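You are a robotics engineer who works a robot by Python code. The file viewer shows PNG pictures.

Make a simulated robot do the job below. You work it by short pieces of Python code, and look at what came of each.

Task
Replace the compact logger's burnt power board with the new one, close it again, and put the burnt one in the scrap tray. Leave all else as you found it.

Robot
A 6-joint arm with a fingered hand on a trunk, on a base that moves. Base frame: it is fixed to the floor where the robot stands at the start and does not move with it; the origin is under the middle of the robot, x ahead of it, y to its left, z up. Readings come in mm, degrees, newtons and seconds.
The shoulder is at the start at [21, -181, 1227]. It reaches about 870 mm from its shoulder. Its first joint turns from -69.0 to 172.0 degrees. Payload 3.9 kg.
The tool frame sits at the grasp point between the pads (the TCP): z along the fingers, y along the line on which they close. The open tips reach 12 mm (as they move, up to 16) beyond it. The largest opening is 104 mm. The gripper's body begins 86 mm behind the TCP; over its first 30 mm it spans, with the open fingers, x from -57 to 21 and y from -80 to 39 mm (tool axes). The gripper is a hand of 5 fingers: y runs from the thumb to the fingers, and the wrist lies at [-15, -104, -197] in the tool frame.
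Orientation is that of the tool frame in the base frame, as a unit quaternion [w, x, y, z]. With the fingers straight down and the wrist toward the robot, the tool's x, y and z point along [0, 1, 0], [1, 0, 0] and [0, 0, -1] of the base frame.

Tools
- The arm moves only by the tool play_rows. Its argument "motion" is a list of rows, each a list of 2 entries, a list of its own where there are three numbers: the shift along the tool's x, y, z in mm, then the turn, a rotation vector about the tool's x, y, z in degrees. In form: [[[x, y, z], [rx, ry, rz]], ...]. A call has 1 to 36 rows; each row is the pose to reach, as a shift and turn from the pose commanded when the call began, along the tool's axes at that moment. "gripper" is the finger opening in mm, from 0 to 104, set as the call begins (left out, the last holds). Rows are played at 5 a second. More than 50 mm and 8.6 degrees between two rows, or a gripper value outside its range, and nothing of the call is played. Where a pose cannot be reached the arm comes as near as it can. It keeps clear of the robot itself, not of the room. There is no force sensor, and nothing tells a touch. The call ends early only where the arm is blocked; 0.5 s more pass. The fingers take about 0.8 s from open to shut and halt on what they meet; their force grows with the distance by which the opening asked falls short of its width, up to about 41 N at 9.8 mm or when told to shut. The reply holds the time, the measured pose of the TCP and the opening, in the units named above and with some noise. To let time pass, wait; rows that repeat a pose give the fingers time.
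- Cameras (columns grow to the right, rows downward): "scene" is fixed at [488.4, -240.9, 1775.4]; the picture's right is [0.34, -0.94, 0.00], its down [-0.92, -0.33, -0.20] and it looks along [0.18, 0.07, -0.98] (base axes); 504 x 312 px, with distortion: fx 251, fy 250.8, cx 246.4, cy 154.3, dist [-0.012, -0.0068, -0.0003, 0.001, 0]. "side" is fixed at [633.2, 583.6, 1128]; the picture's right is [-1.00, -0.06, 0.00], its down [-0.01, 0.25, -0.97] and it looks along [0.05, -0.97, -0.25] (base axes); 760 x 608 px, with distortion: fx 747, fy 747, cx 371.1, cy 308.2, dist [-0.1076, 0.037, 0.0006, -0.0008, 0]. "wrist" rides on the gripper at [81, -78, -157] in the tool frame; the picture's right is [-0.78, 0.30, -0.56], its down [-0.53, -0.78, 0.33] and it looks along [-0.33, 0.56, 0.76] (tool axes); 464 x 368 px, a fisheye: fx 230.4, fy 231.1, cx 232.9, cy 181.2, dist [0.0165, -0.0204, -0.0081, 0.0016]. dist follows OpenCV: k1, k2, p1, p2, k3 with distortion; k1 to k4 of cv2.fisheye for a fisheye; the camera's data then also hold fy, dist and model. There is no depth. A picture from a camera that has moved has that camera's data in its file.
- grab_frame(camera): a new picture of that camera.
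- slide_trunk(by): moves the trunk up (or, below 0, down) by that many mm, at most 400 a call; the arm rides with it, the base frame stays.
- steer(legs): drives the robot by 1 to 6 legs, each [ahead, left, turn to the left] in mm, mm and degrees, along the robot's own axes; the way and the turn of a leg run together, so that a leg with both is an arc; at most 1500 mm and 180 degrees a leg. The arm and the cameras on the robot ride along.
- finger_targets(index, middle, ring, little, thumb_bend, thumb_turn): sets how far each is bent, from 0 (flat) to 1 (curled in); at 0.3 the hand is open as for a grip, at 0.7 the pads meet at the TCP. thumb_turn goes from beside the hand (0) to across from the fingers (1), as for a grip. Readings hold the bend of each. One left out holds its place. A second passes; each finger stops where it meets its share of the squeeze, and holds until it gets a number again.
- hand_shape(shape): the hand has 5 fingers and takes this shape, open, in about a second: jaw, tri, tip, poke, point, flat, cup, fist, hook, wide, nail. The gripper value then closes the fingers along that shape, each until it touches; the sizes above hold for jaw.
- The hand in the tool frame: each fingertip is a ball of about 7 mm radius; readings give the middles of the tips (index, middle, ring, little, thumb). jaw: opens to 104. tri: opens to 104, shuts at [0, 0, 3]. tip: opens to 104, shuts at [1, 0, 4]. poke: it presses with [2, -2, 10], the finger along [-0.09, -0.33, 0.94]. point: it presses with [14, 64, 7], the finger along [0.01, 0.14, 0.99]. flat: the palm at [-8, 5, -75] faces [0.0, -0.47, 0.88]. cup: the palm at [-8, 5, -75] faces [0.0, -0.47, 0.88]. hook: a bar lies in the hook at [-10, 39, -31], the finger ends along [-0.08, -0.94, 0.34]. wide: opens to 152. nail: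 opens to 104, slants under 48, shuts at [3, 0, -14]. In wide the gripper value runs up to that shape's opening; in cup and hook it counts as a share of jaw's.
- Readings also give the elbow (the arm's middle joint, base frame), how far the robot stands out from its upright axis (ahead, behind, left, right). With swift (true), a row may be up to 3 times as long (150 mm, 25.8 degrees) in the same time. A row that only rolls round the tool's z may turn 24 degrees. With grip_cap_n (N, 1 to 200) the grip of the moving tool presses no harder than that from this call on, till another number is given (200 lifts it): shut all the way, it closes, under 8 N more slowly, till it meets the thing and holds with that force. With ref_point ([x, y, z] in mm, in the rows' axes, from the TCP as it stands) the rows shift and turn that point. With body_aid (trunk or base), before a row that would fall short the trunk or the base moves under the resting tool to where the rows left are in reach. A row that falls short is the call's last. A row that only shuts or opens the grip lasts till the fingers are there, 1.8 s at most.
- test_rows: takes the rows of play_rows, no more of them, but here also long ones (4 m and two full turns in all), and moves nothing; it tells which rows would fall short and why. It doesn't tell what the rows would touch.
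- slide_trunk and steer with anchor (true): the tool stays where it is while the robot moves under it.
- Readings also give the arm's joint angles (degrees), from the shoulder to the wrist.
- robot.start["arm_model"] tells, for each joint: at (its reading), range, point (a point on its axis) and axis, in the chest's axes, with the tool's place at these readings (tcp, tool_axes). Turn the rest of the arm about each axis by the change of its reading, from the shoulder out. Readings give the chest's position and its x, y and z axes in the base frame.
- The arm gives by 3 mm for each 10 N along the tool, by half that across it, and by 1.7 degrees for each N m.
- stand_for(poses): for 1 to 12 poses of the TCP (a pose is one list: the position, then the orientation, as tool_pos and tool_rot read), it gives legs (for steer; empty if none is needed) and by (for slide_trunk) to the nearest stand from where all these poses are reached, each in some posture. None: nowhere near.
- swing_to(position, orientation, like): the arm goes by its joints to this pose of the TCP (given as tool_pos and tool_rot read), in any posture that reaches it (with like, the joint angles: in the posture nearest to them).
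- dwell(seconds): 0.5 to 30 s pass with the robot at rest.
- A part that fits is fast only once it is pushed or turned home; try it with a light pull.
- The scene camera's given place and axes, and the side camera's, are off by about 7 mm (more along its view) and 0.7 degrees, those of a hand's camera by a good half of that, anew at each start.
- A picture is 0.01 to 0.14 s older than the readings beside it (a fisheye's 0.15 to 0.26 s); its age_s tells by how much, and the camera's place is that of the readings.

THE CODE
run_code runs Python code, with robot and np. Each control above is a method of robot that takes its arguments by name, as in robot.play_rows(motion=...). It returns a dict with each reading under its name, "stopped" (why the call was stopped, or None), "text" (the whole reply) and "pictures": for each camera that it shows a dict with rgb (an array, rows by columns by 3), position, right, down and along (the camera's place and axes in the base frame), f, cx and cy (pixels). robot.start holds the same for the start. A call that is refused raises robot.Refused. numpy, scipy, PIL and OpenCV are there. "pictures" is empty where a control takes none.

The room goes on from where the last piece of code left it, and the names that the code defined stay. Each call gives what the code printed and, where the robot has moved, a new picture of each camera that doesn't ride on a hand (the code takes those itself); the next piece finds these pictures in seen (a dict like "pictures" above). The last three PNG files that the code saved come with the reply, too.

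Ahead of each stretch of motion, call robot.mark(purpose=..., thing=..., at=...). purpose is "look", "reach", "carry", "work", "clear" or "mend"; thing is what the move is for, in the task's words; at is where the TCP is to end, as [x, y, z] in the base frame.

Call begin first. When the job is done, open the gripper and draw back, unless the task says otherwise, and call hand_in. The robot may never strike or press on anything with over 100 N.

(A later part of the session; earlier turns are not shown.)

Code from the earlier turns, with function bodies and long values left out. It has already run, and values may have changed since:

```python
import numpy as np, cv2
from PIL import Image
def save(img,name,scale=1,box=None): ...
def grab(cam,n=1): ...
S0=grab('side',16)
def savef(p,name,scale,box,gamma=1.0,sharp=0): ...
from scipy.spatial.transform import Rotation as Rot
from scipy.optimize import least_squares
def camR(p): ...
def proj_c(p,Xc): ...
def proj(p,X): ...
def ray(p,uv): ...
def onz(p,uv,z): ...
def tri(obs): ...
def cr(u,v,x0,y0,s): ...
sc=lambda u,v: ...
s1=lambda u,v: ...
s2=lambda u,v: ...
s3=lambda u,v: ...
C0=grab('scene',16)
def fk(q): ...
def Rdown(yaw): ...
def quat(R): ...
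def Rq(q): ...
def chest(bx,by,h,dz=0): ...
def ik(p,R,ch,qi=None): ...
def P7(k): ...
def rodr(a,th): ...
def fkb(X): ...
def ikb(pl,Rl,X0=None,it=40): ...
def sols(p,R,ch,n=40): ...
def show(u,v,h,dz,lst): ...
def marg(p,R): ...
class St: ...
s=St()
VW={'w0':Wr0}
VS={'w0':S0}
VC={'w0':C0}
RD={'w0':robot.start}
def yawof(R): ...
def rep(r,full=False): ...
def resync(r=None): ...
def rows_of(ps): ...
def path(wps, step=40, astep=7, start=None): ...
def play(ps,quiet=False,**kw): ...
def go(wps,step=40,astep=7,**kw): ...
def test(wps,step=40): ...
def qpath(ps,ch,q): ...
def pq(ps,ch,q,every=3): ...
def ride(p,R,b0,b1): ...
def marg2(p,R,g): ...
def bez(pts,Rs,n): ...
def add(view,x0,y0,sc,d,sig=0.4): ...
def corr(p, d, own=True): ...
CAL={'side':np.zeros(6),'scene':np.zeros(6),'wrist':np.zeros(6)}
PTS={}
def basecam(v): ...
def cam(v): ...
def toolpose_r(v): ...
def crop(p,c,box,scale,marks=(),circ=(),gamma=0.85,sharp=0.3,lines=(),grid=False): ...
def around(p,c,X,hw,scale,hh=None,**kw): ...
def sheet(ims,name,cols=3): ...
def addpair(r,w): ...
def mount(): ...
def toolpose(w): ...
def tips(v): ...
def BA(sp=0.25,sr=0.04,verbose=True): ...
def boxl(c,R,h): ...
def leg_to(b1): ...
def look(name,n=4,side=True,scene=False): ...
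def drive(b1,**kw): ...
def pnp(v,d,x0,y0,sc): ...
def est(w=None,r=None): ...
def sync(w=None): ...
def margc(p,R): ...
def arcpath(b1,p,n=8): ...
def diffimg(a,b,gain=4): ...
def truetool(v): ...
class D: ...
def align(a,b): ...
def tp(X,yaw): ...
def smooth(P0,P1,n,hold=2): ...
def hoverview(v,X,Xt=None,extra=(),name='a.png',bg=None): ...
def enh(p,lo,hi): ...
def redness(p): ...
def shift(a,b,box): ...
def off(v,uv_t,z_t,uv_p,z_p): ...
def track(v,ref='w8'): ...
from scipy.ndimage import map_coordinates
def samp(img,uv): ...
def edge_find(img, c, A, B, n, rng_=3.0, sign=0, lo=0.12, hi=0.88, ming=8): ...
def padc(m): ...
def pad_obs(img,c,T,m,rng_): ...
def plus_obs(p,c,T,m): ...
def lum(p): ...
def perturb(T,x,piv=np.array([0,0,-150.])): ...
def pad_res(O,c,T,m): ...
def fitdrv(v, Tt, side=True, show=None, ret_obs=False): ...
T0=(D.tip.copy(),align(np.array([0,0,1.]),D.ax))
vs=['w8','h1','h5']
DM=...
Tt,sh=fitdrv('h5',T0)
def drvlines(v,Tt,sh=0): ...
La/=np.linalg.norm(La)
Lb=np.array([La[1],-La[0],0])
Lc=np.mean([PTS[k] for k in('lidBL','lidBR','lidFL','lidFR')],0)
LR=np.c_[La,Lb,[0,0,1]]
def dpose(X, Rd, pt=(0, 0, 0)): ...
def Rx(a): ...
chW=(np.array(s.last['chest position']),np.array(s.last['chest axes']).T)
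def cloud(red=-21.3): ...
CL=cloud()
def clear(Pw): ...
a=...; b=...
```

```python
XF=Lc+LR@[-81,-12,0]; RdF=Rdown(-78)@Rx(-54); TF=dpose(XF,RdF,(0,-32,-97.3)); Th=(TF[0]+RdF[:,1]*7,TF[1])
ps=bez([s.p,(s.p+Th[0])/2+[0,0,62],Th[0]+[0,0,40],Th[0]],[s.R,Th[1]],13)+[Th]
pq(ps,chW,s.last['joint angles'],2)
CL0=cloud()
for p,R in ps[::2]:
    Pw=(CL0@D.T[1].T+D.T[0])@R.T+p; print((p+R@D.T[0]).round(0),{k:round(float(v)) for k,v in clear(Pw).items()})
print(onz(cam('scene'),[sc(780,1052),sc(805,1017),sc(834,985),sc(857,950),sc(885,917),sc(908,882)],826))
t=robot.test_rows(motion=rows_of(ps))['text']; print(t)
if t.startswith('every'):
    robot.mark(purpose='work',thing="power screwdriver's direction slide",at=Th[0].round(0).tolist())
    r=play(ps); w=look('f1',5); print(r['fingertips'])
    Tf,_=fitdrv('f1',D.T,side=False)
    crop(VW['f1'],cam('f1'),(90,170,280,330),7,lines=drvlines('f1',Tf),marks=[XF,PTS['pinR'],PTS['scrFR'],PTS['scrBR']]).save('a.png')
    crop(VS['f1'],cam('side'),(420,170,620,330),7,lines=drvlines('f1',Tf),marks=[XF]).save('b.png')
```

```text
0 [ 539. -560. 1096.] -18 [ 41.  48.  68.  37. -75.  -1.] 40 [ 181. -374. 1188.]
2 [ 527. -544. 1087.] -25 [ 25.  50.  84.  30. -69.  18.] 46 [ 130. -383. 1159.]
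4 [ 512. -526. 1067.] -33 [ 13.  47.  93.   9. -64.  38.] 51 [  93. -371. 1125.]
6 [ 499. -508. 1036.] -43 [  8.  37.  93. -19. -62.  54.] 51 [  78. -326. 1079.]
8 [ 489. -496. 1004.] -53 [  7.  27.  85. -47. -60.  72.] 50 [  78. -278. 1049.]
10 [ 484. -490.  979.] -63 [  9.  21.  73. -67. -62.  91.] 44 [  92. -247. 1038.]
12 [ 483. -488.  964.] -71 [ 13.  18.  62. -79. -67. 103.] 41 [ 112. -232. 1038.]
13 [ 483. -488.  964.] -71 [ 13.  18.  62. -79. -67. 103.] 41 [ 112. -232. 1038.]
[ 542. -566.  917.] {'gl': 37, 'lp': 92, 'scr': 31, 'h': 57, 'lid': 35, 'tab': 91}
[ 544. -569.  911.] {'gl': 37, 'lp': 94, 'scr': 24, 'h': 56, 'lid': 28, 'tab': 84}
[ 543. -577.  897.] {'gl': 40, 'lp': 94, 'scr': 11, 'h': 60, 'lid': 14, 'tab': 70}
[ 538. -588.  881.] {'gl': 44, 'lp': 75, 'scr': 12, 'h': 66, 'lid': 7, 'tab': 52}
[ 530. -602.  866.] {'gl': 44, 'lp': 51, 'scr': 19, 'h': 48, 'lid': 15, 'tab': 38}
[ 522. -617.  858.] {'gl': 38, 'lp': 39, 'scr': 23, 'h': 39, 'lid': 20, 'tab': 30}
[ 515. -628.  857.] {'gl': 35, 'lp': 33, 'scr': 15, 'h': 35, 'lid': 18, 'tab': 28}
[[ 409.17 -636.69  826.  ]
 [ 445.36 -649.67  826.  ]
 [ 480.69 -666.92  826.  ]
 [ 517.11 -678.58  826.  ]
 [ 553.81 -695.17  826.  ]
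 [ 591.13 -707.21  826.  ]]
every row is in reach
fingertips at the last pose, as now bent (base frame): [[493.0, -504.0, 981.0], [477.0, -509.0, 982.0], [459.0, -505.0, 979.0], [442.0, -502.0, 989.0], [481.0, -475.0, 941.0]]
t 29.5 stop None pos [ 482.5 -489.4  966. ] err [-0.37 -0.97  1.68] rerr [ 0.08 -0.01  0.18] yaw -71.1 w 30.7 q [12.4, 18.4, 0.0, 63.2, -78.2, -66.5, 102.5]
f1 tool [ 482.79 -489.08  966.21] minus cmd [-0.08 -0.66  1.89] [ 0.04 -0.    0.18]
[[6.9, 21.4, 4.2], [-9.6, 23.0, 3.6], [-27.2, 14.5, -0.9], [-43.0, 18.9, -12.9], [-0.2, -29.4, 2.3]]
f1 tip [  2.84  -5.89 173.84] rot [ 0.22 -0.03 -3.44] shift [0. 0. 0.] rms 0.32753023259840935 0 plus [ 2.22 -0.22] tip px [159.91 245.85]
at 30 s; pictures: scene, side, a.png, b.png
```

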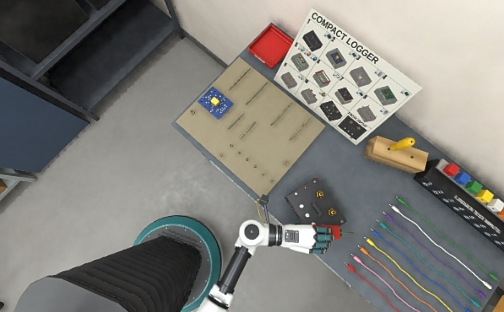

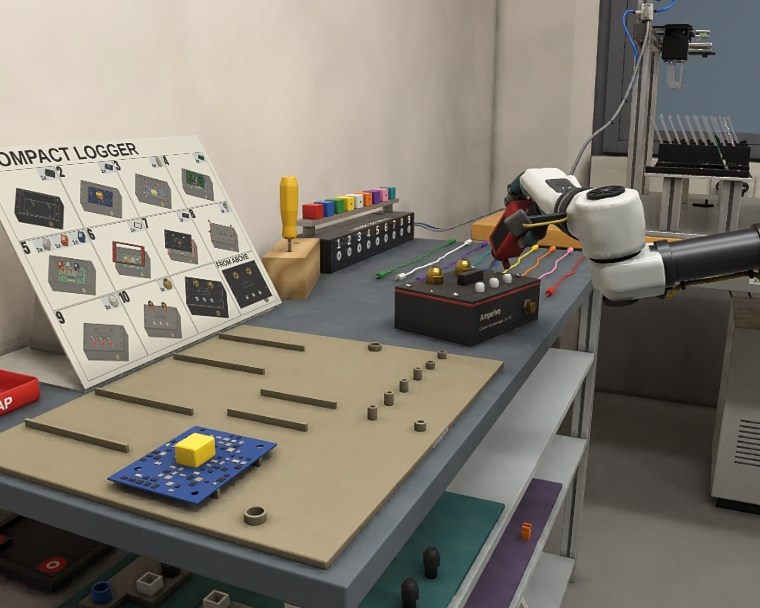

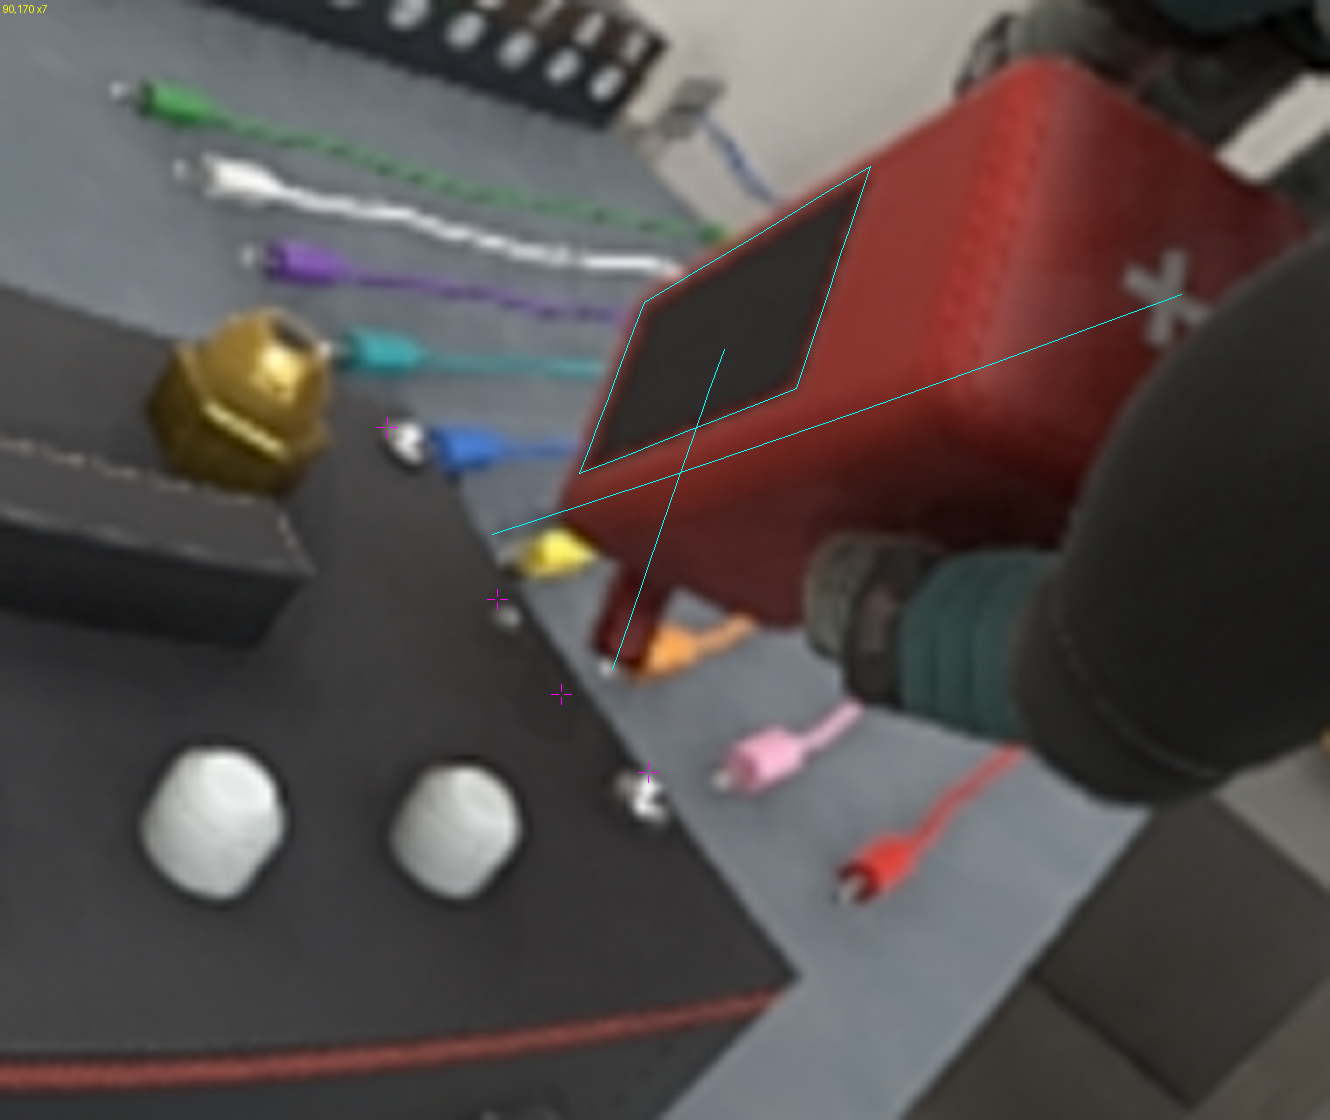

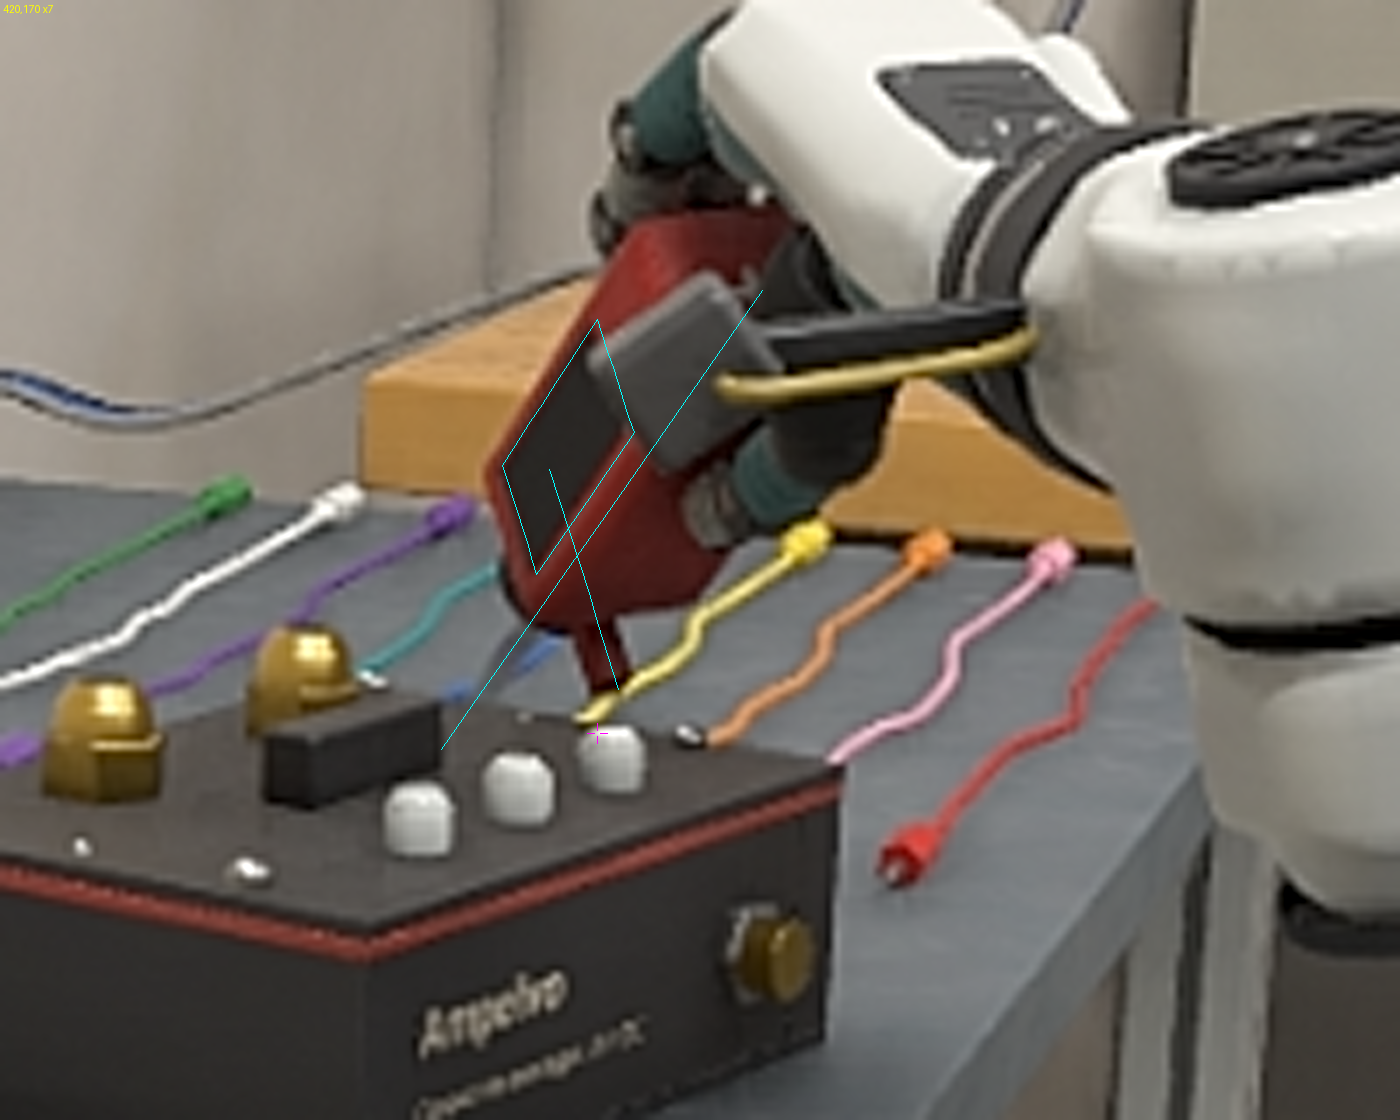

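```python
p0=s.p.copy(); dn=-RdF[:,1]
robot.mark(purpose='work',thing="power screwdriver's direction slide",at=(p0+dn*18).round(0).tolist())
r=play([(p0+dn*d,s.R) for d in (4,8,11,14,16.5,18,18,18)]); w=look('f2',4); print(r['fingertips'])
a=crop(VW['f2'],cam('f2'),(130,190,250,300),7,marks=[XF,PTS['pinR'],PTS['scrFR'],PTS['scrBR']],gamma=0.6); b=crop(VS['f2'],cam('side'),(460,200,560,300),8,marks=[XF],gamma=0.6); sheet([a,b],'a.png')
```

```text
t 31.2 stop None pos [ 480.2 -478.   951.3] err [-0.47  0.08  1.54] rerr [0.07 0.09 0.13] yaw -71.0 w 31.2 q [12.2, 16.8, 0.0, 61.5, -80.3, -66.8, 104.6]
f2 tool [ 479.21 -478.6   951.34] minus cmd [-1.45 -0.52  1.58] [0.21 0.07 0.26]
[[6.9, 21.4, 4.2], [-9.6, 23.0, 3.6], [-27.2, 14.5, -0.9], [-43.0, 18.9, -12.9], [1.7, -28.2, 3.2]]
at 31 s; pictures: scene, side, a.png
```

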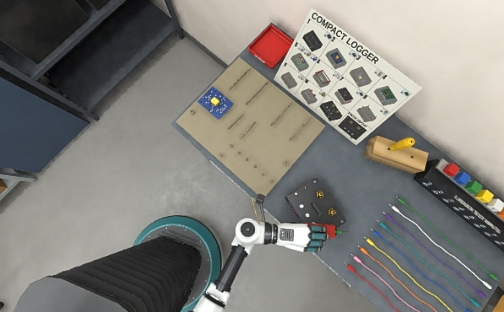

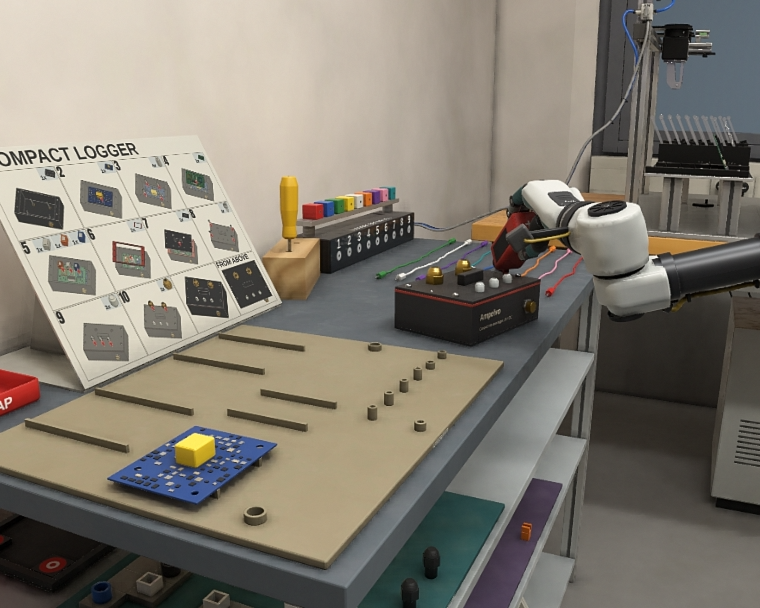

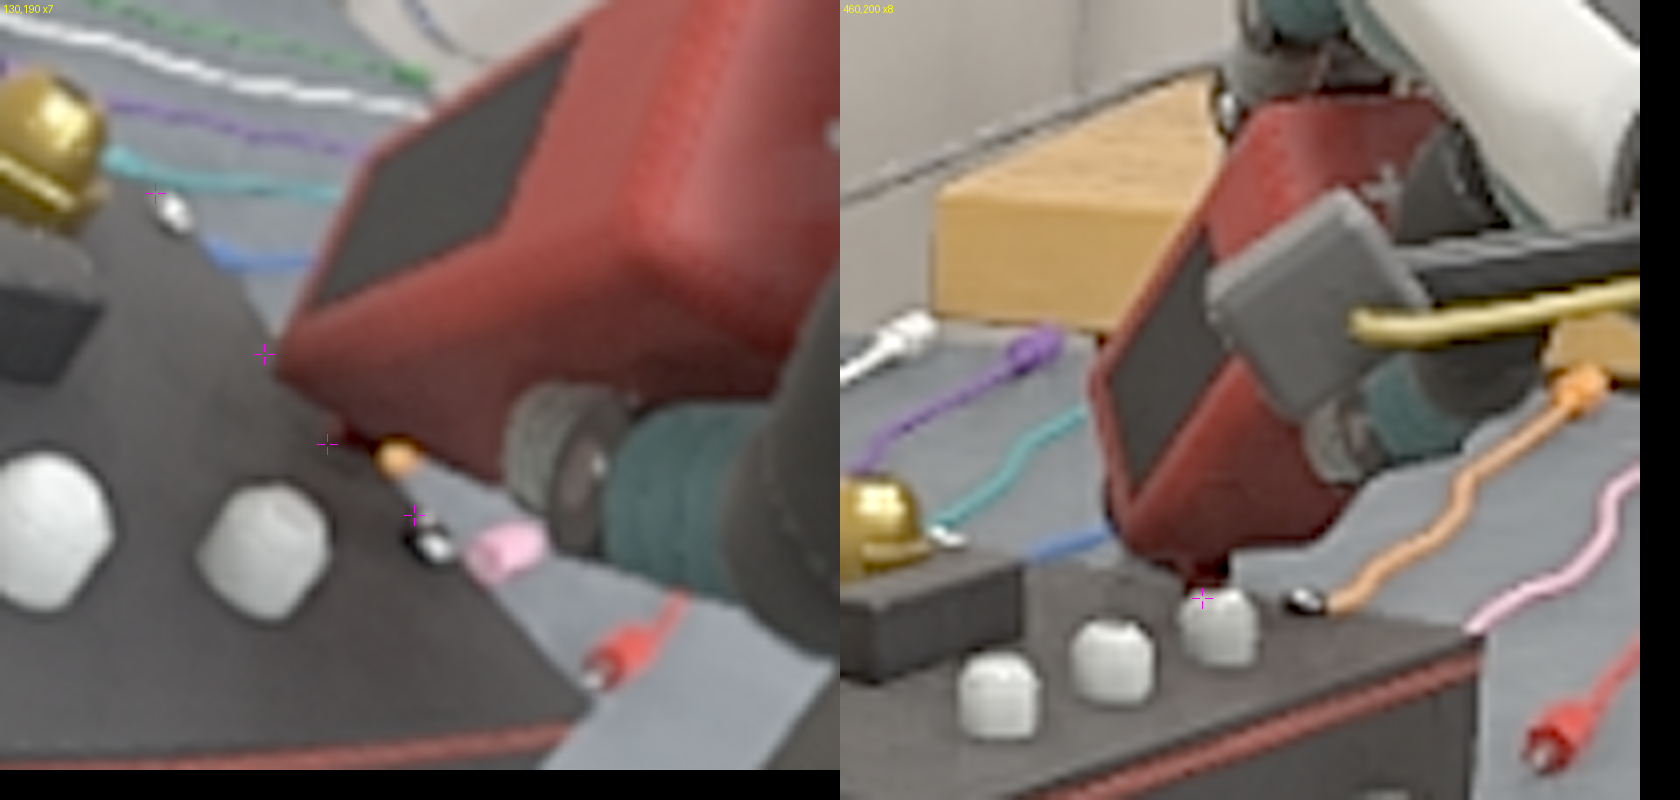

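```python
Y=-15
T=dpose(PTS['scrFR']+[0,0,8],Rdown(Y))
p0=s.p.copy()
ps=[(p0+dn*1.5,s.R),(p0-dn*6,s.R)]+bez([p0-dn*6,p0+[5,-10,70],T[0]+[5,-25,30],T[0]+[0,0,25],T[0]],[s.R,T[1]],14)+[T]*2
for p,R in ps[::2]:
    Pw=(CL0@D.T[1].T+D.T[0])@R.T+p; print((p+R@D.T[0]).round(0),{k:round(float(v)) for k,v in clear(Pw).items()})
pq(ps,chW,s.last['joint angles'],3)
```

```text
[ 513. -617.  841.] {'gl': 34, 'lp': 13, 'scr': 3, 'h': 20, 'lid': 2, 'tab': 12}
[ 517. -618.  853.] {'gl': 36, 'lp': 29, 'scr': 14, 'h': 31, 'lid': 16, 'tab': 24}
[ 524. -612.  872.] {'gl': 48, 'lp': 51, 'scr': 28, 'h': 49, 'lid': 24, 'tab': 43}
[ 528. -604.  894.] {'gl': 63, 'lp': 80, 'scr': 33, 'h': 80, 'lid': 29, 'tab': 66}
[ 524. -589.  910.] {'gl': 61, 'lp': 100, 'scr': 33, 'h': 83, 'lid': 32, 'tab': 83}
[ 513. -567.  915.] {'gl': 52, 'lp': 83, 'scr': 33, 'h': 73, 'lid': 32, 'tab': 87}
[ 498. -541.  908.] {'gl': 50, 'lp': 56, 'scr': 23, 'h': 61, 'lid': 25, 'tab': 81}
[ 484. -522.  898.] {'gl': 59, 'lp': 38, 'scr': 12, 'h': 54, 'lid': 16, 'tab': 72}
[ 478. -516.  894.] {'gl': 64, 'lp': 35, 'scr': 8, 'h': 53, 'lid': 12, 'tab': 68}
0 [ 480. -477.  949.] -71 [ 12.  17.  60. -81. -67. 106.] 40 [ 111. -224. 1035.]
3 [ 483. -487.  981.] -63 [  9.  21.  73. -68. -62.  91.] 44 [  90. -246. 1037.]
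6 [ 484. -506. 1038.] -48 [  5.  34.  93. -33. -62.  64.] 51 [  67. -313. 1067.]
9 [ 483. -522. 1080.] -33 [  1.  57. 102.   9. -62.  52.] 42 [  46. -407. 1159.]
12 [ 481. -522. 1086.] -20 [  2.  69.  98.  44. -58.  34.] 46 [  48. -439. 1223.]
15 [ 480. -519. 1074.] -11 [ 15.  63.  89.  58. -68.  11.] 47 [  81. -425. 1203.]
17 [ 480. -519. 1074.] -11 [ 15.  63.  89.  58. -68.  11.] 47 [  81. -425. 1203.]
at 31 s; pictures: none, as the robot has not moved
```

```python
robot.mark(purpose='reach',thing='lid screw, front right',at=T[0].round(0).tolist())
r=play(ps); w=look('h6',8); print(r['fingertips'])
def plus_obs(p,c,T,m):
    u=proj(c,T[0]+T[1]@[0,0,m['top']])[0]; f=p['f32']
    for k in range(2):
        yy,xx=np.mgrid[int(u[1])-11:int(u[1])+13,int(u[0])-11:int(u[0])+13]; g=f[yy,xx,1]; md=np.median(g); w_=(g>md+0.45*(g.max()-md))
        w_=w_*np.clip((g-md)/(0.7*(g.max()-md)),0,1); u=np.array([(xx*w_).sum(),(yy*w_).sum()])/w_.sum()
    return u
def hov(v,X,below=0,name='a.png',bg=None,extra=(),lo=20,hi=170):
    D.T,sh=fitdrv(v,D.T); D.T,sh=fitdrv(v,D.T); D.sh=sh
    p,R=toolpose(v); cw=corr(VW[v],CAL['wrist']); t=p+R@(D.T[0]+D.T[1]@[0,0,below]); ts=t+sh; foot=np.r_[t[:2],X[2]-sh[2]]
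    D.foot=foot; D.ts=ts; D.cw=cw
    print('tip (side-corrected)',ts,'minus target',ts-X)
    a=around(enh(VW[v],lo,hi),cw,foot,16,22,marks=[foot],lines=[[t,t+[0,0,15]]],gamma=.9,sharp=.5); b=around(VS[v],cam('side'),X+[0,0,8],14,16,hh=22,marks=[X],lines=[[ts,ts+[0,0,3]]])
    c=around(diffimg(VS[v],bg or S0),cam('side'),X+[0,0,8],14,16,hh=22,marks=[X],lines=[[ts,ts+[0,0,3]]],sharp=0)
    o=Image.new('RGB',(a.width+b.width+c.width,704)); o.paste(a,(0,0)); o.paste(b,(a.width,0)); o.paste(c,(a.width+b.width,0)); o.save(name)
    u,v_=np.round(proj(cw,foot)[0]).astype(int); D.box=(u-16,v_-16,22)
hov('h6',PTS['scrFR'])
sheet([crop(VW['h6'],D.cw,(145,170,275,280),6,lines=drvlines('h6',D.T)),crop(VS['h6'],cam('side'),(485,110,555,285),5,lines=drvlines('h6',D.T,D.sh))],'b.png')
```

```text
t 35.0 stop None pos [ 479.  -520.8 1074. ] err [-1.15 -1.31  0.37] rerr [-0.02 -0.38 -0.14] yaw -11.1 w 31.2 q [14.1, 64.5, 0.0, 89.7, 58.8, -67.2, 11.8]
h6 tool [ 478.48 -520.73 1072.44] minus cmd [-1.67 -1.24 -1.18] [ 0.2  -0.35 -0.12]
[[6.9, 21.4, 4.2], [-9.6, 23.0, 3.6], [-27.2, 14.5, -0.9], [-43.0, 18.9, -12.9], [1.7, -28.2, 3.2]]
h6 tip [ -1.23  -4.34 179.6 ] rot [ 0.24 -0.87  0.52] shift [ 0.97 -0.57  0.7 ] rms 0.1260685651728517 0.09852117566043019 plus [ 0.03 -0.07] tip px [161.66 246.49]
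h6 tip [ -1.23  -4.34 179.61] rot [ 0.25 -0.87  0.52] shift [ 0.97 -0.57  0.7 ] rms 0.12590520362772897 0.09845346522826678 plus [ 0.03 -0.07] tip px [161.66 246.49]
tip (side-corrected) [ 476.15 -515.76  893.6 ] minus target [-2.24  0.55  7.23]
crop 144 231 22
crop 503 246 16
crop 503 246 16
at 35 s; pictures: scene, side, a.png, b.png
```

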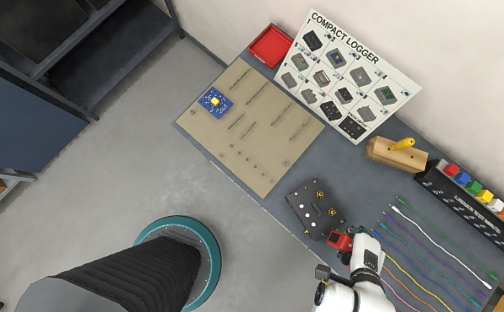

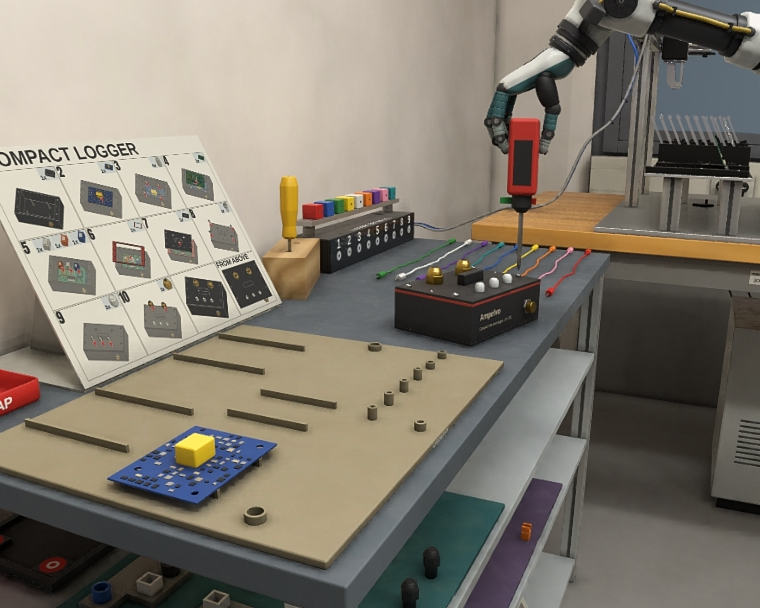

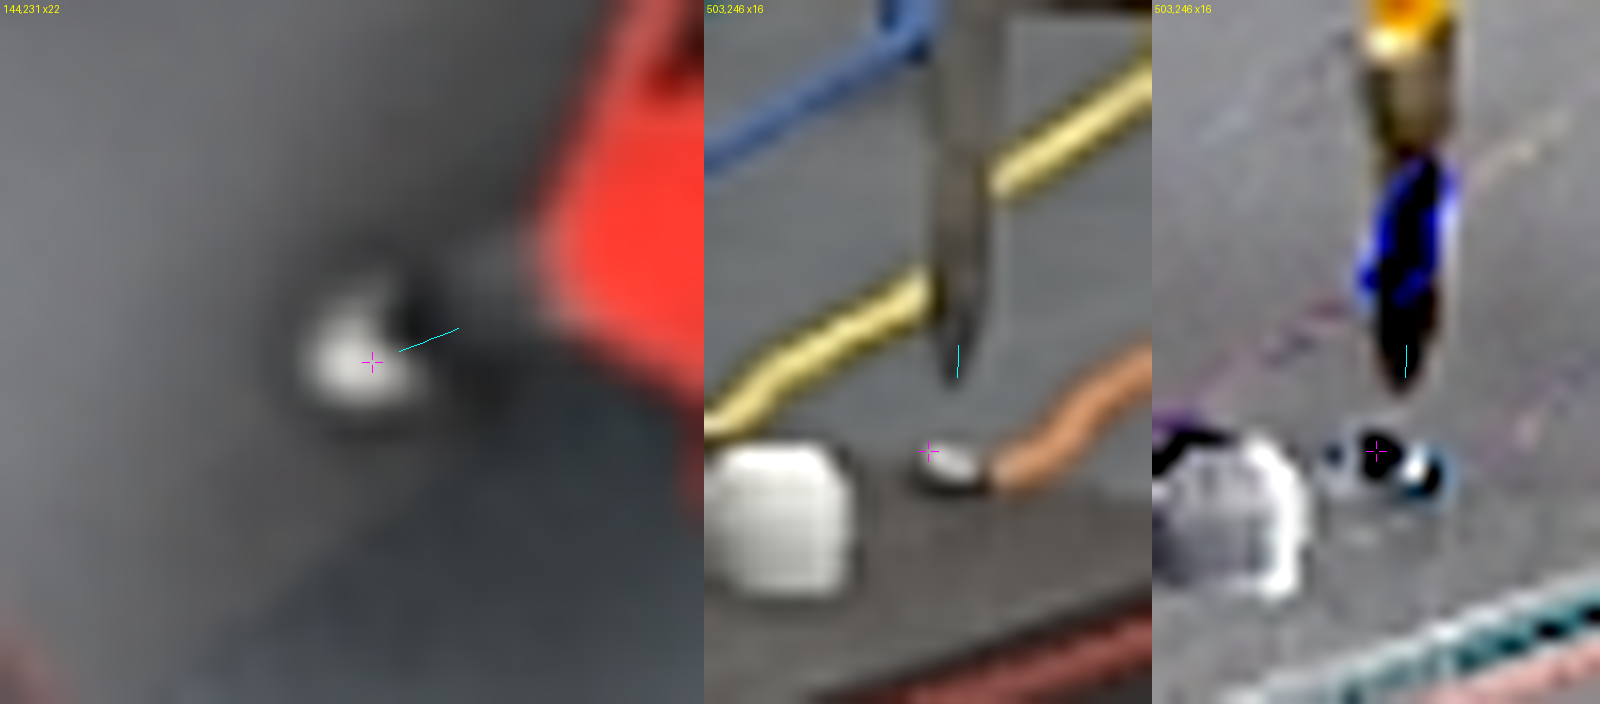

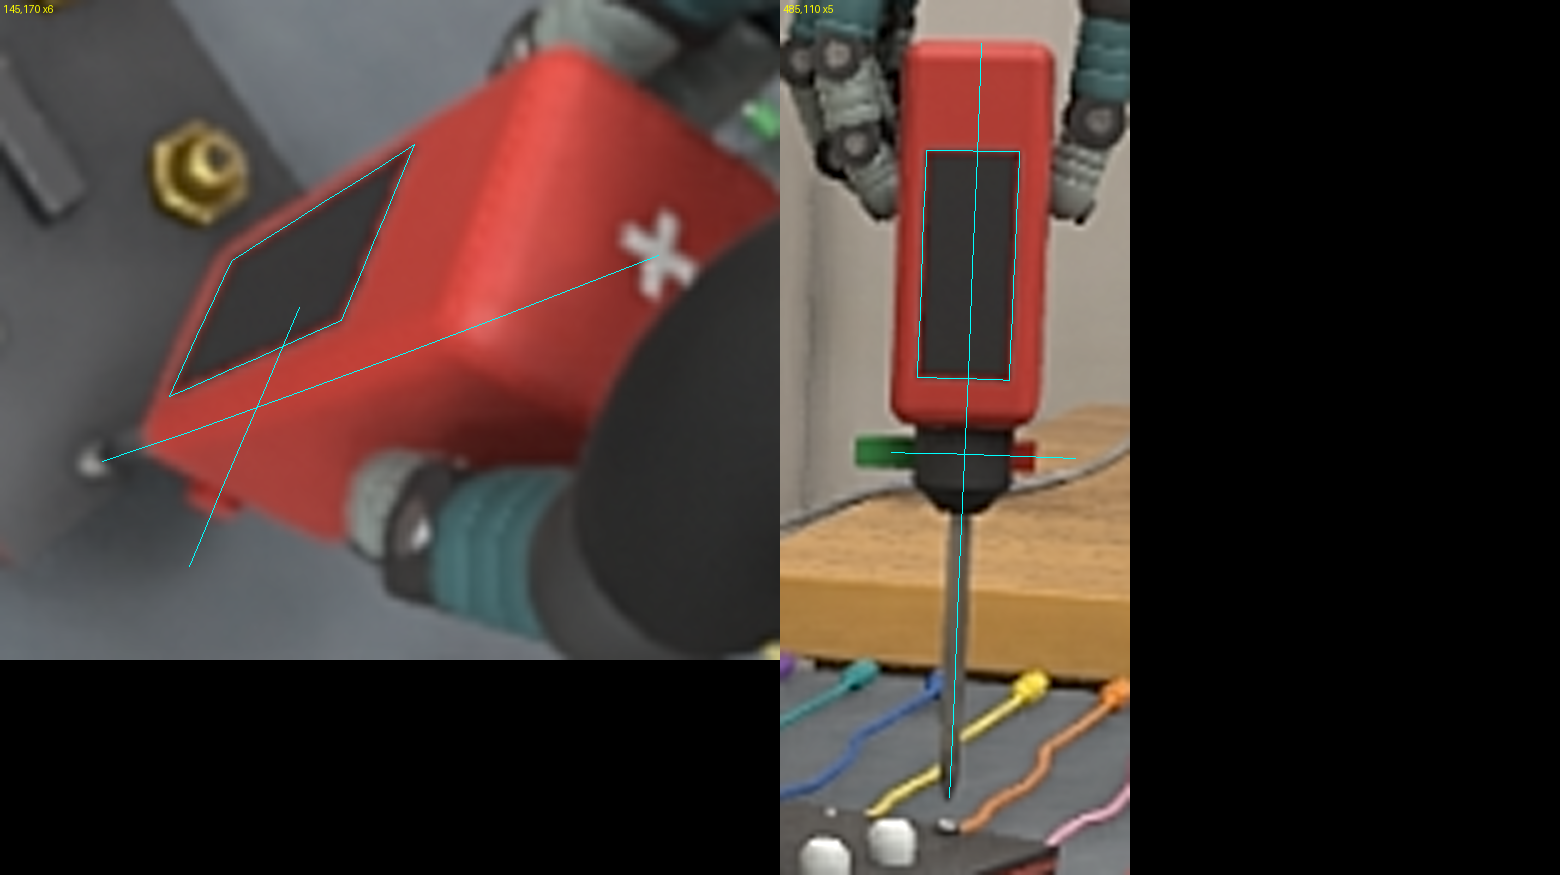

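```python
REFP={k:PTS[k].copy() for k in PTS}; Lc0=Lc.copy(); LR0=LR.copy()
def gray(p): return (p['f32']@np.array([.4,.4,.2],np.float32)).astype(np.float32)
def ecc(a,b,u,hw,hh=None,init=(0,0)):
    hh=hh or hw; x,y=int(round(u[0])),int(round(u[1])); m=12
    T=a[y-hh:y+hh+1,x-hw:x+hw+1].copy(); I=b[y-hh-m:y+hh+m+1,x-hw-m:x+hw+m+1].copy()
    M=np.array([[1,0,m+init[0]],[0,1,m+init[1]]],np.float32)
    try: cc,M=cv2.findTransformECC(T,I,M,cv2.MOTION_TRANSLATION,(3,100,1e-6),None,3)
    except cv2.error: return np.zeros(2),0
    return M[:,2]-m,cc
def onplane(c,uv,P0,n):
    v=ray(c,uv)[0]; return c['position']+v*((P0-c['position'])@n)/(v@n)
cs=cam('side')
LM=[(onplane(cs,(529,306),Lc0-72*Lb,Lb),7,8),(onplane(cs,(490,316),Lc0-65*Lb,Lb),11,7),(onplane(cs,(495,324),Lc0-65*Lb,Lb),15,6),(Lc0+LR0@[90,65,-6],5,6),(Lc0+LR0@[90,65,-58],6,6),(Lc0+LR0@[90,-65,-58],8,5),(Lc0+LR0@[90,-65,-5],7,4),(Lc0+LR0@[-90,-65,-6],4,6),(Lc0+LR0@[-90,-65,-56],5,5)]
LMlid=[(REFP[k]-[0,0,5],5,5) for k in('lp1','lp2','lp3')]+[(REFP['gl1']-[0,0,14],7,6)]
LG=np.zeros(3)
def lgT(X,g): 
    return (np.array(X)-Lc0)@Rot.from_euler('z',g[2],degrees=True).as_matrix().T+Lc0+[g[0],g[1],0]
def logger(sv,lid=True,cv=None,verbose=False,setit=True):
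    global LG,Lc,LR
    a,b=gray(S0),gray(sv); O=[]
    for X,hw,hh in LM+(LMlid if lid else []):
        u=proj(cs,X)[0]; d,cc=ecc(a,b,u,hw,hh,proj(cs,lgT(X,LG))[0]-u)
        if cc>0.9: O.append((cs,X,u+d,0.1))
        if verbose: print(u.round(0),d,round(cc,3))
    if cv is not None:
        a,b=gray(C0),gray(cv); cc_=cam('scene')
        for X,hw in [(REFP[k],4) for k in('lp1','lp2','lp3','gl1','gl2') if lid]+[(Lc0+LR0@[90,65,0],4),(Lc0+LR0@[90,-65,-20],5),(Lc0+LR0@[-90,-65,-20],5),(Lc0+LR0@[-90,65,0],4)]:
            u=proj(cc_,X)[0]; d,cc=ecc(a,b,u,hw,hw,proj(cc_,lgT(X,LG))[0]-u)
            if cc>0.93: O.append((cc_,X,u+d,0.1))
            if verbose: print('sc',u.round(0),d,round(cc,3))
    r=least_squares(lambda g:np.concatenate([(proj(c,lgT(X,g))[0]-u)/sg for c,X,u,sg in O]),LG,loss='cauchy')
    print('logger moved',r.x,'sd',np.sqrt(np.diag(np.linalg.inv(r.jac.T@r.jac))),'n',len(O),'rms',np.sqrt((r.fun**2).mean())*.1)
    if setit: LG=r.x; Lc=lgT(Lc0,LG); LR=Rot.from_euler('z',LG[2],degrees=True).as_matrix()@LR0
    return r.x
def LP(k): return lgT(REFP[k],LG)
for v in ('w8','h1','h3','h4','h5','f1','f2'): print(v,end=' '); logger(VS[v],setit=False)
VC['h6']=grab('scene',6); logger(VS['h6'],cv=VC['h6'],verbose=True); print(LP('scrFR'))
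```

```text
w8 logger moved [0.05 0.16 0.01] sd [0.08 0.23 0.07] n 13 rms 0.09046018577410687
h1 logger moved [0.06 0.1  0.01] sd [0.09 0.23 0.08] n 13 rms 0.09416784277159744
h3 logger moved [0.07 0.12 0.02] sd [0.08 0.23 0.08] n 13 rms 0.09225481240814482
h4 logger moved [0.05 0.1  0.01] sd [0.07 0.23 0.06] n 13 rms 0.08816903355099275
h5 logger moved [-0.86  0.26 -0.43] sd [0.07 0.22 0.07] n 13 rms 0.12975925390717852
f1 logger moved [-0.91  0.03 -0.42] sd [0.09 0.24 0.07] n 12 rms 0.16214719643363892
f2 logger moved [-1.03 -0.06 -0.31] sd [0.1  0.26 0.09] n 11 rms 0.18812451605314084
[529. 306.] [0.67 0.23] 0.98
[490. 316.] [0.26 0.1 ] 0.98
[495. 324.] [0.4  0.11] 0.978
[394. 290.] [ 0.46 -0.08] 0.997
[394. 326.] [ 0.44 -0.31] 0.998
[471. 344.] [-0.18  0.17] 0.998
[472. 305.] [0.01 0.04] 0.979
[539. 282.] [0.86 0.01] 0.973
[537. 315.] [1.2  0.06] 0.986
[479. 286.] [0.4  0.09] 0.976
[493. 281.] [0.76 0.2 ] 0.985
[506. 277.] [0.59 0.08] 0.982
[433. 277.] [ 0.49 -0.16] 0.993
sc [301. 206.] [-0.2  0.1] 0.998
sc [307. 215.] [-0.27  0.13] 0.999
sc [314. 224.] [-0.45  0.28] 0.994
sc [320. 193.] [0.07 0.54] 0.912
sc [333. 211.] [-0.39  0.18] 0.937
sc [316. 176.] [0.33 0.41] 0.985
sc [285. 196.] [0.14 0.  ] 0.986
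sc [315. 241.] [ 7.76 -0.13] 0.906
sc [347. 220.] [0.29 0.72] 0.949
logger moved [-0.89  0.29 -0.47] sd [0.08 0.18 0.07] n 20 rms 0.15345831001531648
[ 477.14 -515.41  886.37]
at 35 s; pictures: none, as the robot has not moved
```

```python
BG={'f32':S0['f32'].copy()}
def shank_obs(sv,T,z0=-82,z1=-8):
    f=sv['f32']; b=BG['f32']; g=np.median(f[150:400].reshape(-1,3),0)/np.median(b[150:400].reshape(-1,3),0); b=b*g
    zs=np.linspace(z0,z1,200); uv=proj(cs,T[0]+np.outer(zs,T[1][:,2])); O=[]
    for y in range(int(uv[0,1])+1,int(uv[-1,1])):
        z=np.interp(y,uv[:,1],zs); u=np.interp(y,uv[:,1],uv[:,0])
        for k in range(2):
            xs=np.arange(int(round(u))-4,int(round(u))+5); c=f[y,int(round(u))]; dd=c-b[y,xs]; n2=(dd**2).sum(1)
            if n2.min()<22**2: u=None; break
            al=np.clip(((f[y,xs]-b[y,xs])*dd).sum(1)/n2,0,1); al=np.clip((al-.12)/.76,0,1)
            if al.sum()<1.5 or al[0]+al[-1]>.3: u=None; break
            u=(al@xs)/al.sum()
        if u is not None: O.append((z,u,y))
    return np.array(O).reshape(-1,3)
def shank_res(O,T):
    if not len(O): return np.zeros(0)
    a=proj(cs,T[0]+np.outer(O[:,0],T[1][:,2])); t=proj(cs,T[0]+np.outer(O[:,0]+5,T[1][:,2]))-a
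    return a[:,0]+(O[:,2]-a[:,1])*t[:,0]/t[:,1]-O[:,1]
def fitdrv(v,Tt,side=True,ret_obs=False,quiet=False):
    p,R=toolpose(v); cw=corr(VW[v],CAL['wrist']); iw,is_=lum(VW[v]),lum(VS[v]) if side else None
    sh=est(VW[v],RD[v])[0]-p
    W=lambda T,d=0:(p+R@T[0]+d,R@T[1])
    for rg in (4,2.5,1.5):
        Ow=pad_obs(iw,cw,W(Tt),DM,rg); Os=pad_obs(is_,cs,W(Tt,sh),DM,min(rg,2.5)) if side else []; pu=plus_obs(VW[v],cw,W(Tt),DM); Ok=shank_obs(VS[v],W(Tt,sh)) if side and rg<4 else np.zeros((0,3))
        def f(x):
            T=perturb(Tt,x); Tw=W(T); Ts=W(T,x[6:9])
            return np.r_[pad_res(Ow,cw,Tw,DM)/0.25,pad_res(Os,cs,Ts,DM)/0.25,shank_res(Ok,Ts)/0.25,(proj(cw,Tw[0]+Tw[1]@[0,0,DM['top']])[0]-pu)/0.15,x[6:9]/1.0,x[:6]/5]
        r=least_squares(f,np.r_[np.zeros(6),sh],loss='soft_l1'); Tt=perturb(Tt,r.x); sh=r.x[6:9]
    if ret_obs: return Tt,sh,Ow,Os,pu,Ok
    a,b=len(Ow),len(Ow)+len(Os)
    if not quiet: print(v,'tip',Tt[0],'rot',np.degrees(Rot.from_matrix(Tt[1]).as_rotvec()),'shift',sh,'rms %.2f %.2f %.2f'%tuple(np.sqrt((e**2).mean())*.25 if len(e) else 0 for e in(r.fun[:a],r.fun[a:b],r.fun[b:b+len(Ok)])),len(Ok),'plus',r.fun[-11:-9]*.15,'tip px',proj(cw,W(Tt)[0])[0])
    return Tt,sh
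vs=['w8','h1','h5','h6']; DM['oy']=0.; DM['sk']=0.
def padc(m): return np.array([[m['px'],-m['py']+m['oy'],m['z0']],[m['px'],m['py']+m['oy'],m['z0']],[m['px'],m['py']+m['oy'],m['z1']],[m['px'],-m['py']+m['oy'],m['z1']]])
for it in range(2):
    F={v:fitdrv(v,T0,ret_obs=True) for v in vs}
    keys=['px','py','z0','z1','top','oy']
    def f(x):
        m={k:x[i] for i,k in enumerate(keys)}; res=[]
        for j,v in enumerate(vs):
            Tt,sh,Ow,Os,pu,Ok=F[v]; y=x[6+9*j:15+9*j]; T=perturb(Tt,y); p,R=toolpose(v); cw=corr(VW[v],CAL['wrist']); Tw=(p+R@T[0],R@T[1]); Ts=(Tw[0]+y[6:9],Tw[1])
            res+=[pad_res(Ow,cw,Tw,m)/.25,pad_res(Os,cs,Ts,m)/.25,shank_res(Ok,Ts)/.25,(proj(cw,Tw[0]+Tw[1]@[0,0,m['top']])[0]-pu)/.15,y[6:9]/1.]
            if v=='w8': res+=[(proj(cw,Tw[0])[0]-cr(306,354,150,230,24))/.15]
            if v=='h6': res+=[(proj(cs,Ts[0])[0]-cr(953-704,392,503,246,16))/[.1,.2]]
        res.append([(m['px']-20.5)/.5,m['oy']/.3]); return np.concatenate(res)
    r=least_squares(f,np.r_[[DM[k] for k in keys],np.concatenate([np.r_[np.zeros(6),F[v][1]] for v in vs])],loss='soft_l1')
    DM={k:float(r.x[i]) for i,k in enumerate(keys)}; print(DM,r.cost)
for v in vs+['h3']: fitdrv(v,T0)
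hov('h6',LP('scrFR'))
```

```text
{'px': 20.797740074939117, 'py': 12.978872265353688, 'z0': -190.64014362765087, 'z1': -126.74371405947032, 'top': -221.24830615508077, 'oy': 0.4400296500339207} 77.64759126870405
{'px': 20.780466600986383, 'py': 12.976597852819735, 'z0': -190.63936554451394, 'z1': -126.74177098937962, 'top': -221.28254777718064, 'oy': 0.4565801053950655} 77.73222278013117
w8 tip [ -0.3   -2.08 180.35] rot [-0.27 -0.8   0.94] shift [ 0.71 -0.04 -0.12] rms 0.11 0.10 0.23 42 plus [0.02 0.08] tip px [161.58 244.9 ]
h1 tip [ -1.12  -1.98 179.76] rot [-0.34 -0.94  0.71] shift [ 1.   -0.07  0.1 ] rms 0.12 0.11 0.18 44 plus [ 0.01 -0.01] tip px [162.2  245.06]
h5 tip [ -2.13  -1.27 180.18] rot [-0.6  -1.71  4.04] shift [ 2.01 -0.01  0.5 ] rms 0.12 0.10 0.24 42 plus [0.05 0.05] tip px [162.89 244.98]
h6 tip [ -1.04  -3.7  180.83] rot [-0.05 -0.92  0.18] shift [ 0.9  -0.51  0.84] rms 0.14 0.12 0.10 39 plus [-0.    0.05] tip px [161.49 246.12]
h3 tip [ -1.5   -0.77 179.29] rot [-0.71 -1.04 -1.62] shift [ 1.25  0.19 -0.02] rms 0.12 0.10 0.21 44 plus [-0.02  0.08] tip px [162.83 244.43]
h6 tip [ -1.04  -3.7  180.83] rot [-0.05 -0.92  0.18] shift [ 0.9  -0.51  0.84] rms 0.14 0.12 0.10 39 plus [-0.    0.05] tip px [161.49 246.12]
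h6 tip [ -1.04  -3.7  180.83] rot [-0.05 -0.92  0.18] shift [ 0.9  -0.51  0.84] rms 0.14 0.12 0.10 39 plus [-0.    0.05] tip px [161.49 246.12]
tip (side-corrected) [ 476.75 -515.59  892.52] minus target [-0.39 -0.18  6.15]
crop 144 231 22
crop 504 247 16
crop 504 247 16
at 35 s; pictures: a.png
```

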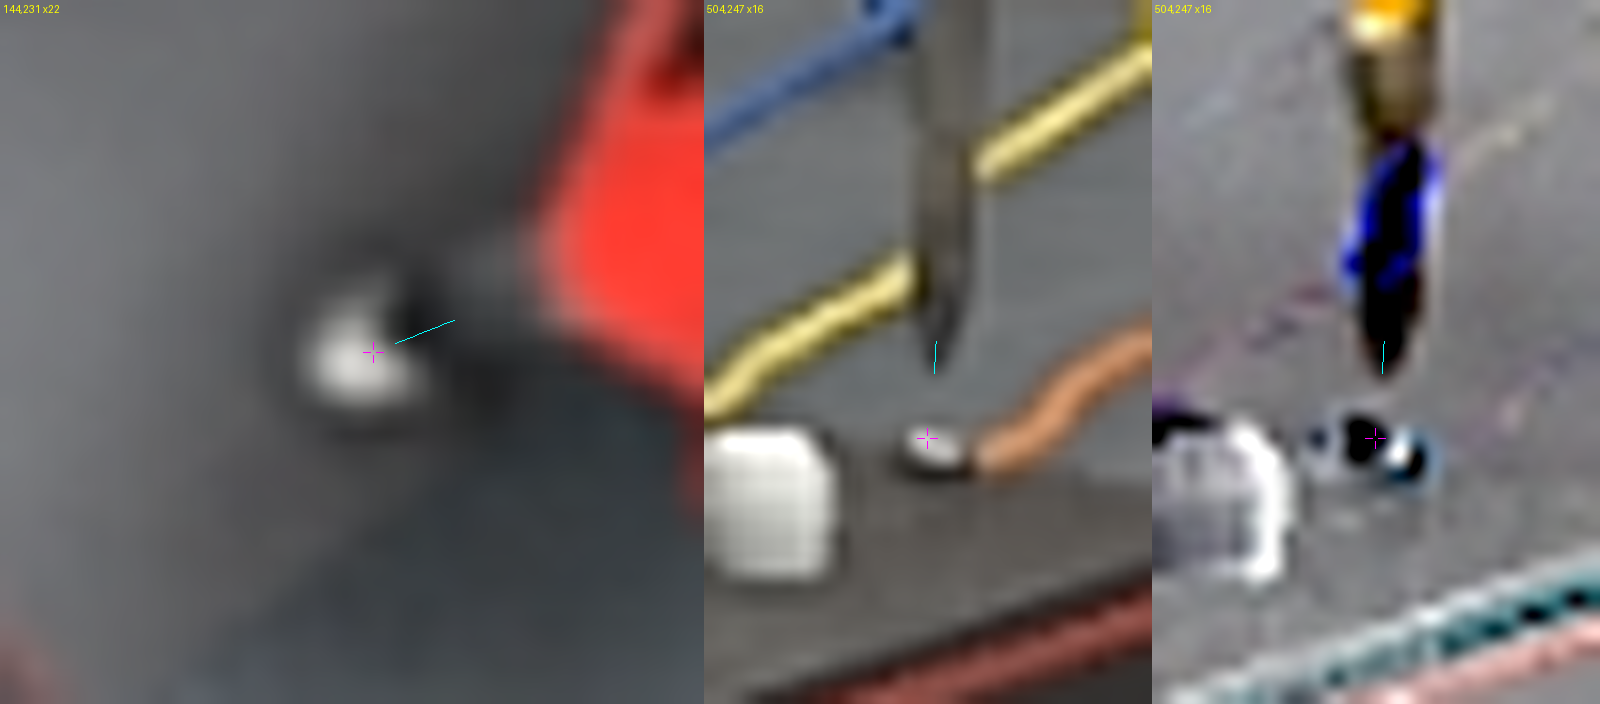

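```python
p0=s.p+[0.3,0,0]
robot.mark(purpose='work',thing='lid screw, front right',at=(p0+[0,0,-13]).round(0).tolist())
r=play([(p0+[0,0,-z],s.R) for z in (3,6.5,9.5,12,13,13,13,13)])
def quick(v,X,box=None):
    look(v,1); 
    return [around(VS[v],cs,X+[0,0,10],14,14,hh=22,marks=[X]),crop(enh(VW[v],20,170),cam(v),(140,225,184,269),14)]
ims=quick('h7',LP('scrFR')); print(r['fingertips'])
ims+=[around(seen_ := grab('side',1),cs,LP('scrFR')+[0,0,10],14,14,hh=22,marks=[LP('scrFR')])]
sheet(ims,'a.png')
print(toolpose(robot.grab_frame(camera='wrist')['pictures']['wrist'])[0]-s.p)
```

```text
t 36.7 stop None pos [ 477.7 -521.8 1065.5] err [-2.75 -2.31  4.87] rerr [ 0.13 -0.55 -0.3 ] yaw -11.3 w 31.2 q [14.2, 63.1, 0.0, 88.6, 57.7, -66.7, 11.0]
h7 tool [ 479.43 -522.69 1064.3 ] minus cmd [-1.02 -3.19  3.67] [ 0.05 -0.41 -0.3 ]
crop 504 245 14
[[6.9, 21.4, 4.2], [-9.6, 23.0, 3.6], [-27.2, 14.5, -0.9], [-43.0, 18.9, -12.9], [-0.5, -28.1, 3.4]]
crop 504 245 14
[-1.02 -3.19  3.67]
at 37 s; pictures: scene, side, a.png
```

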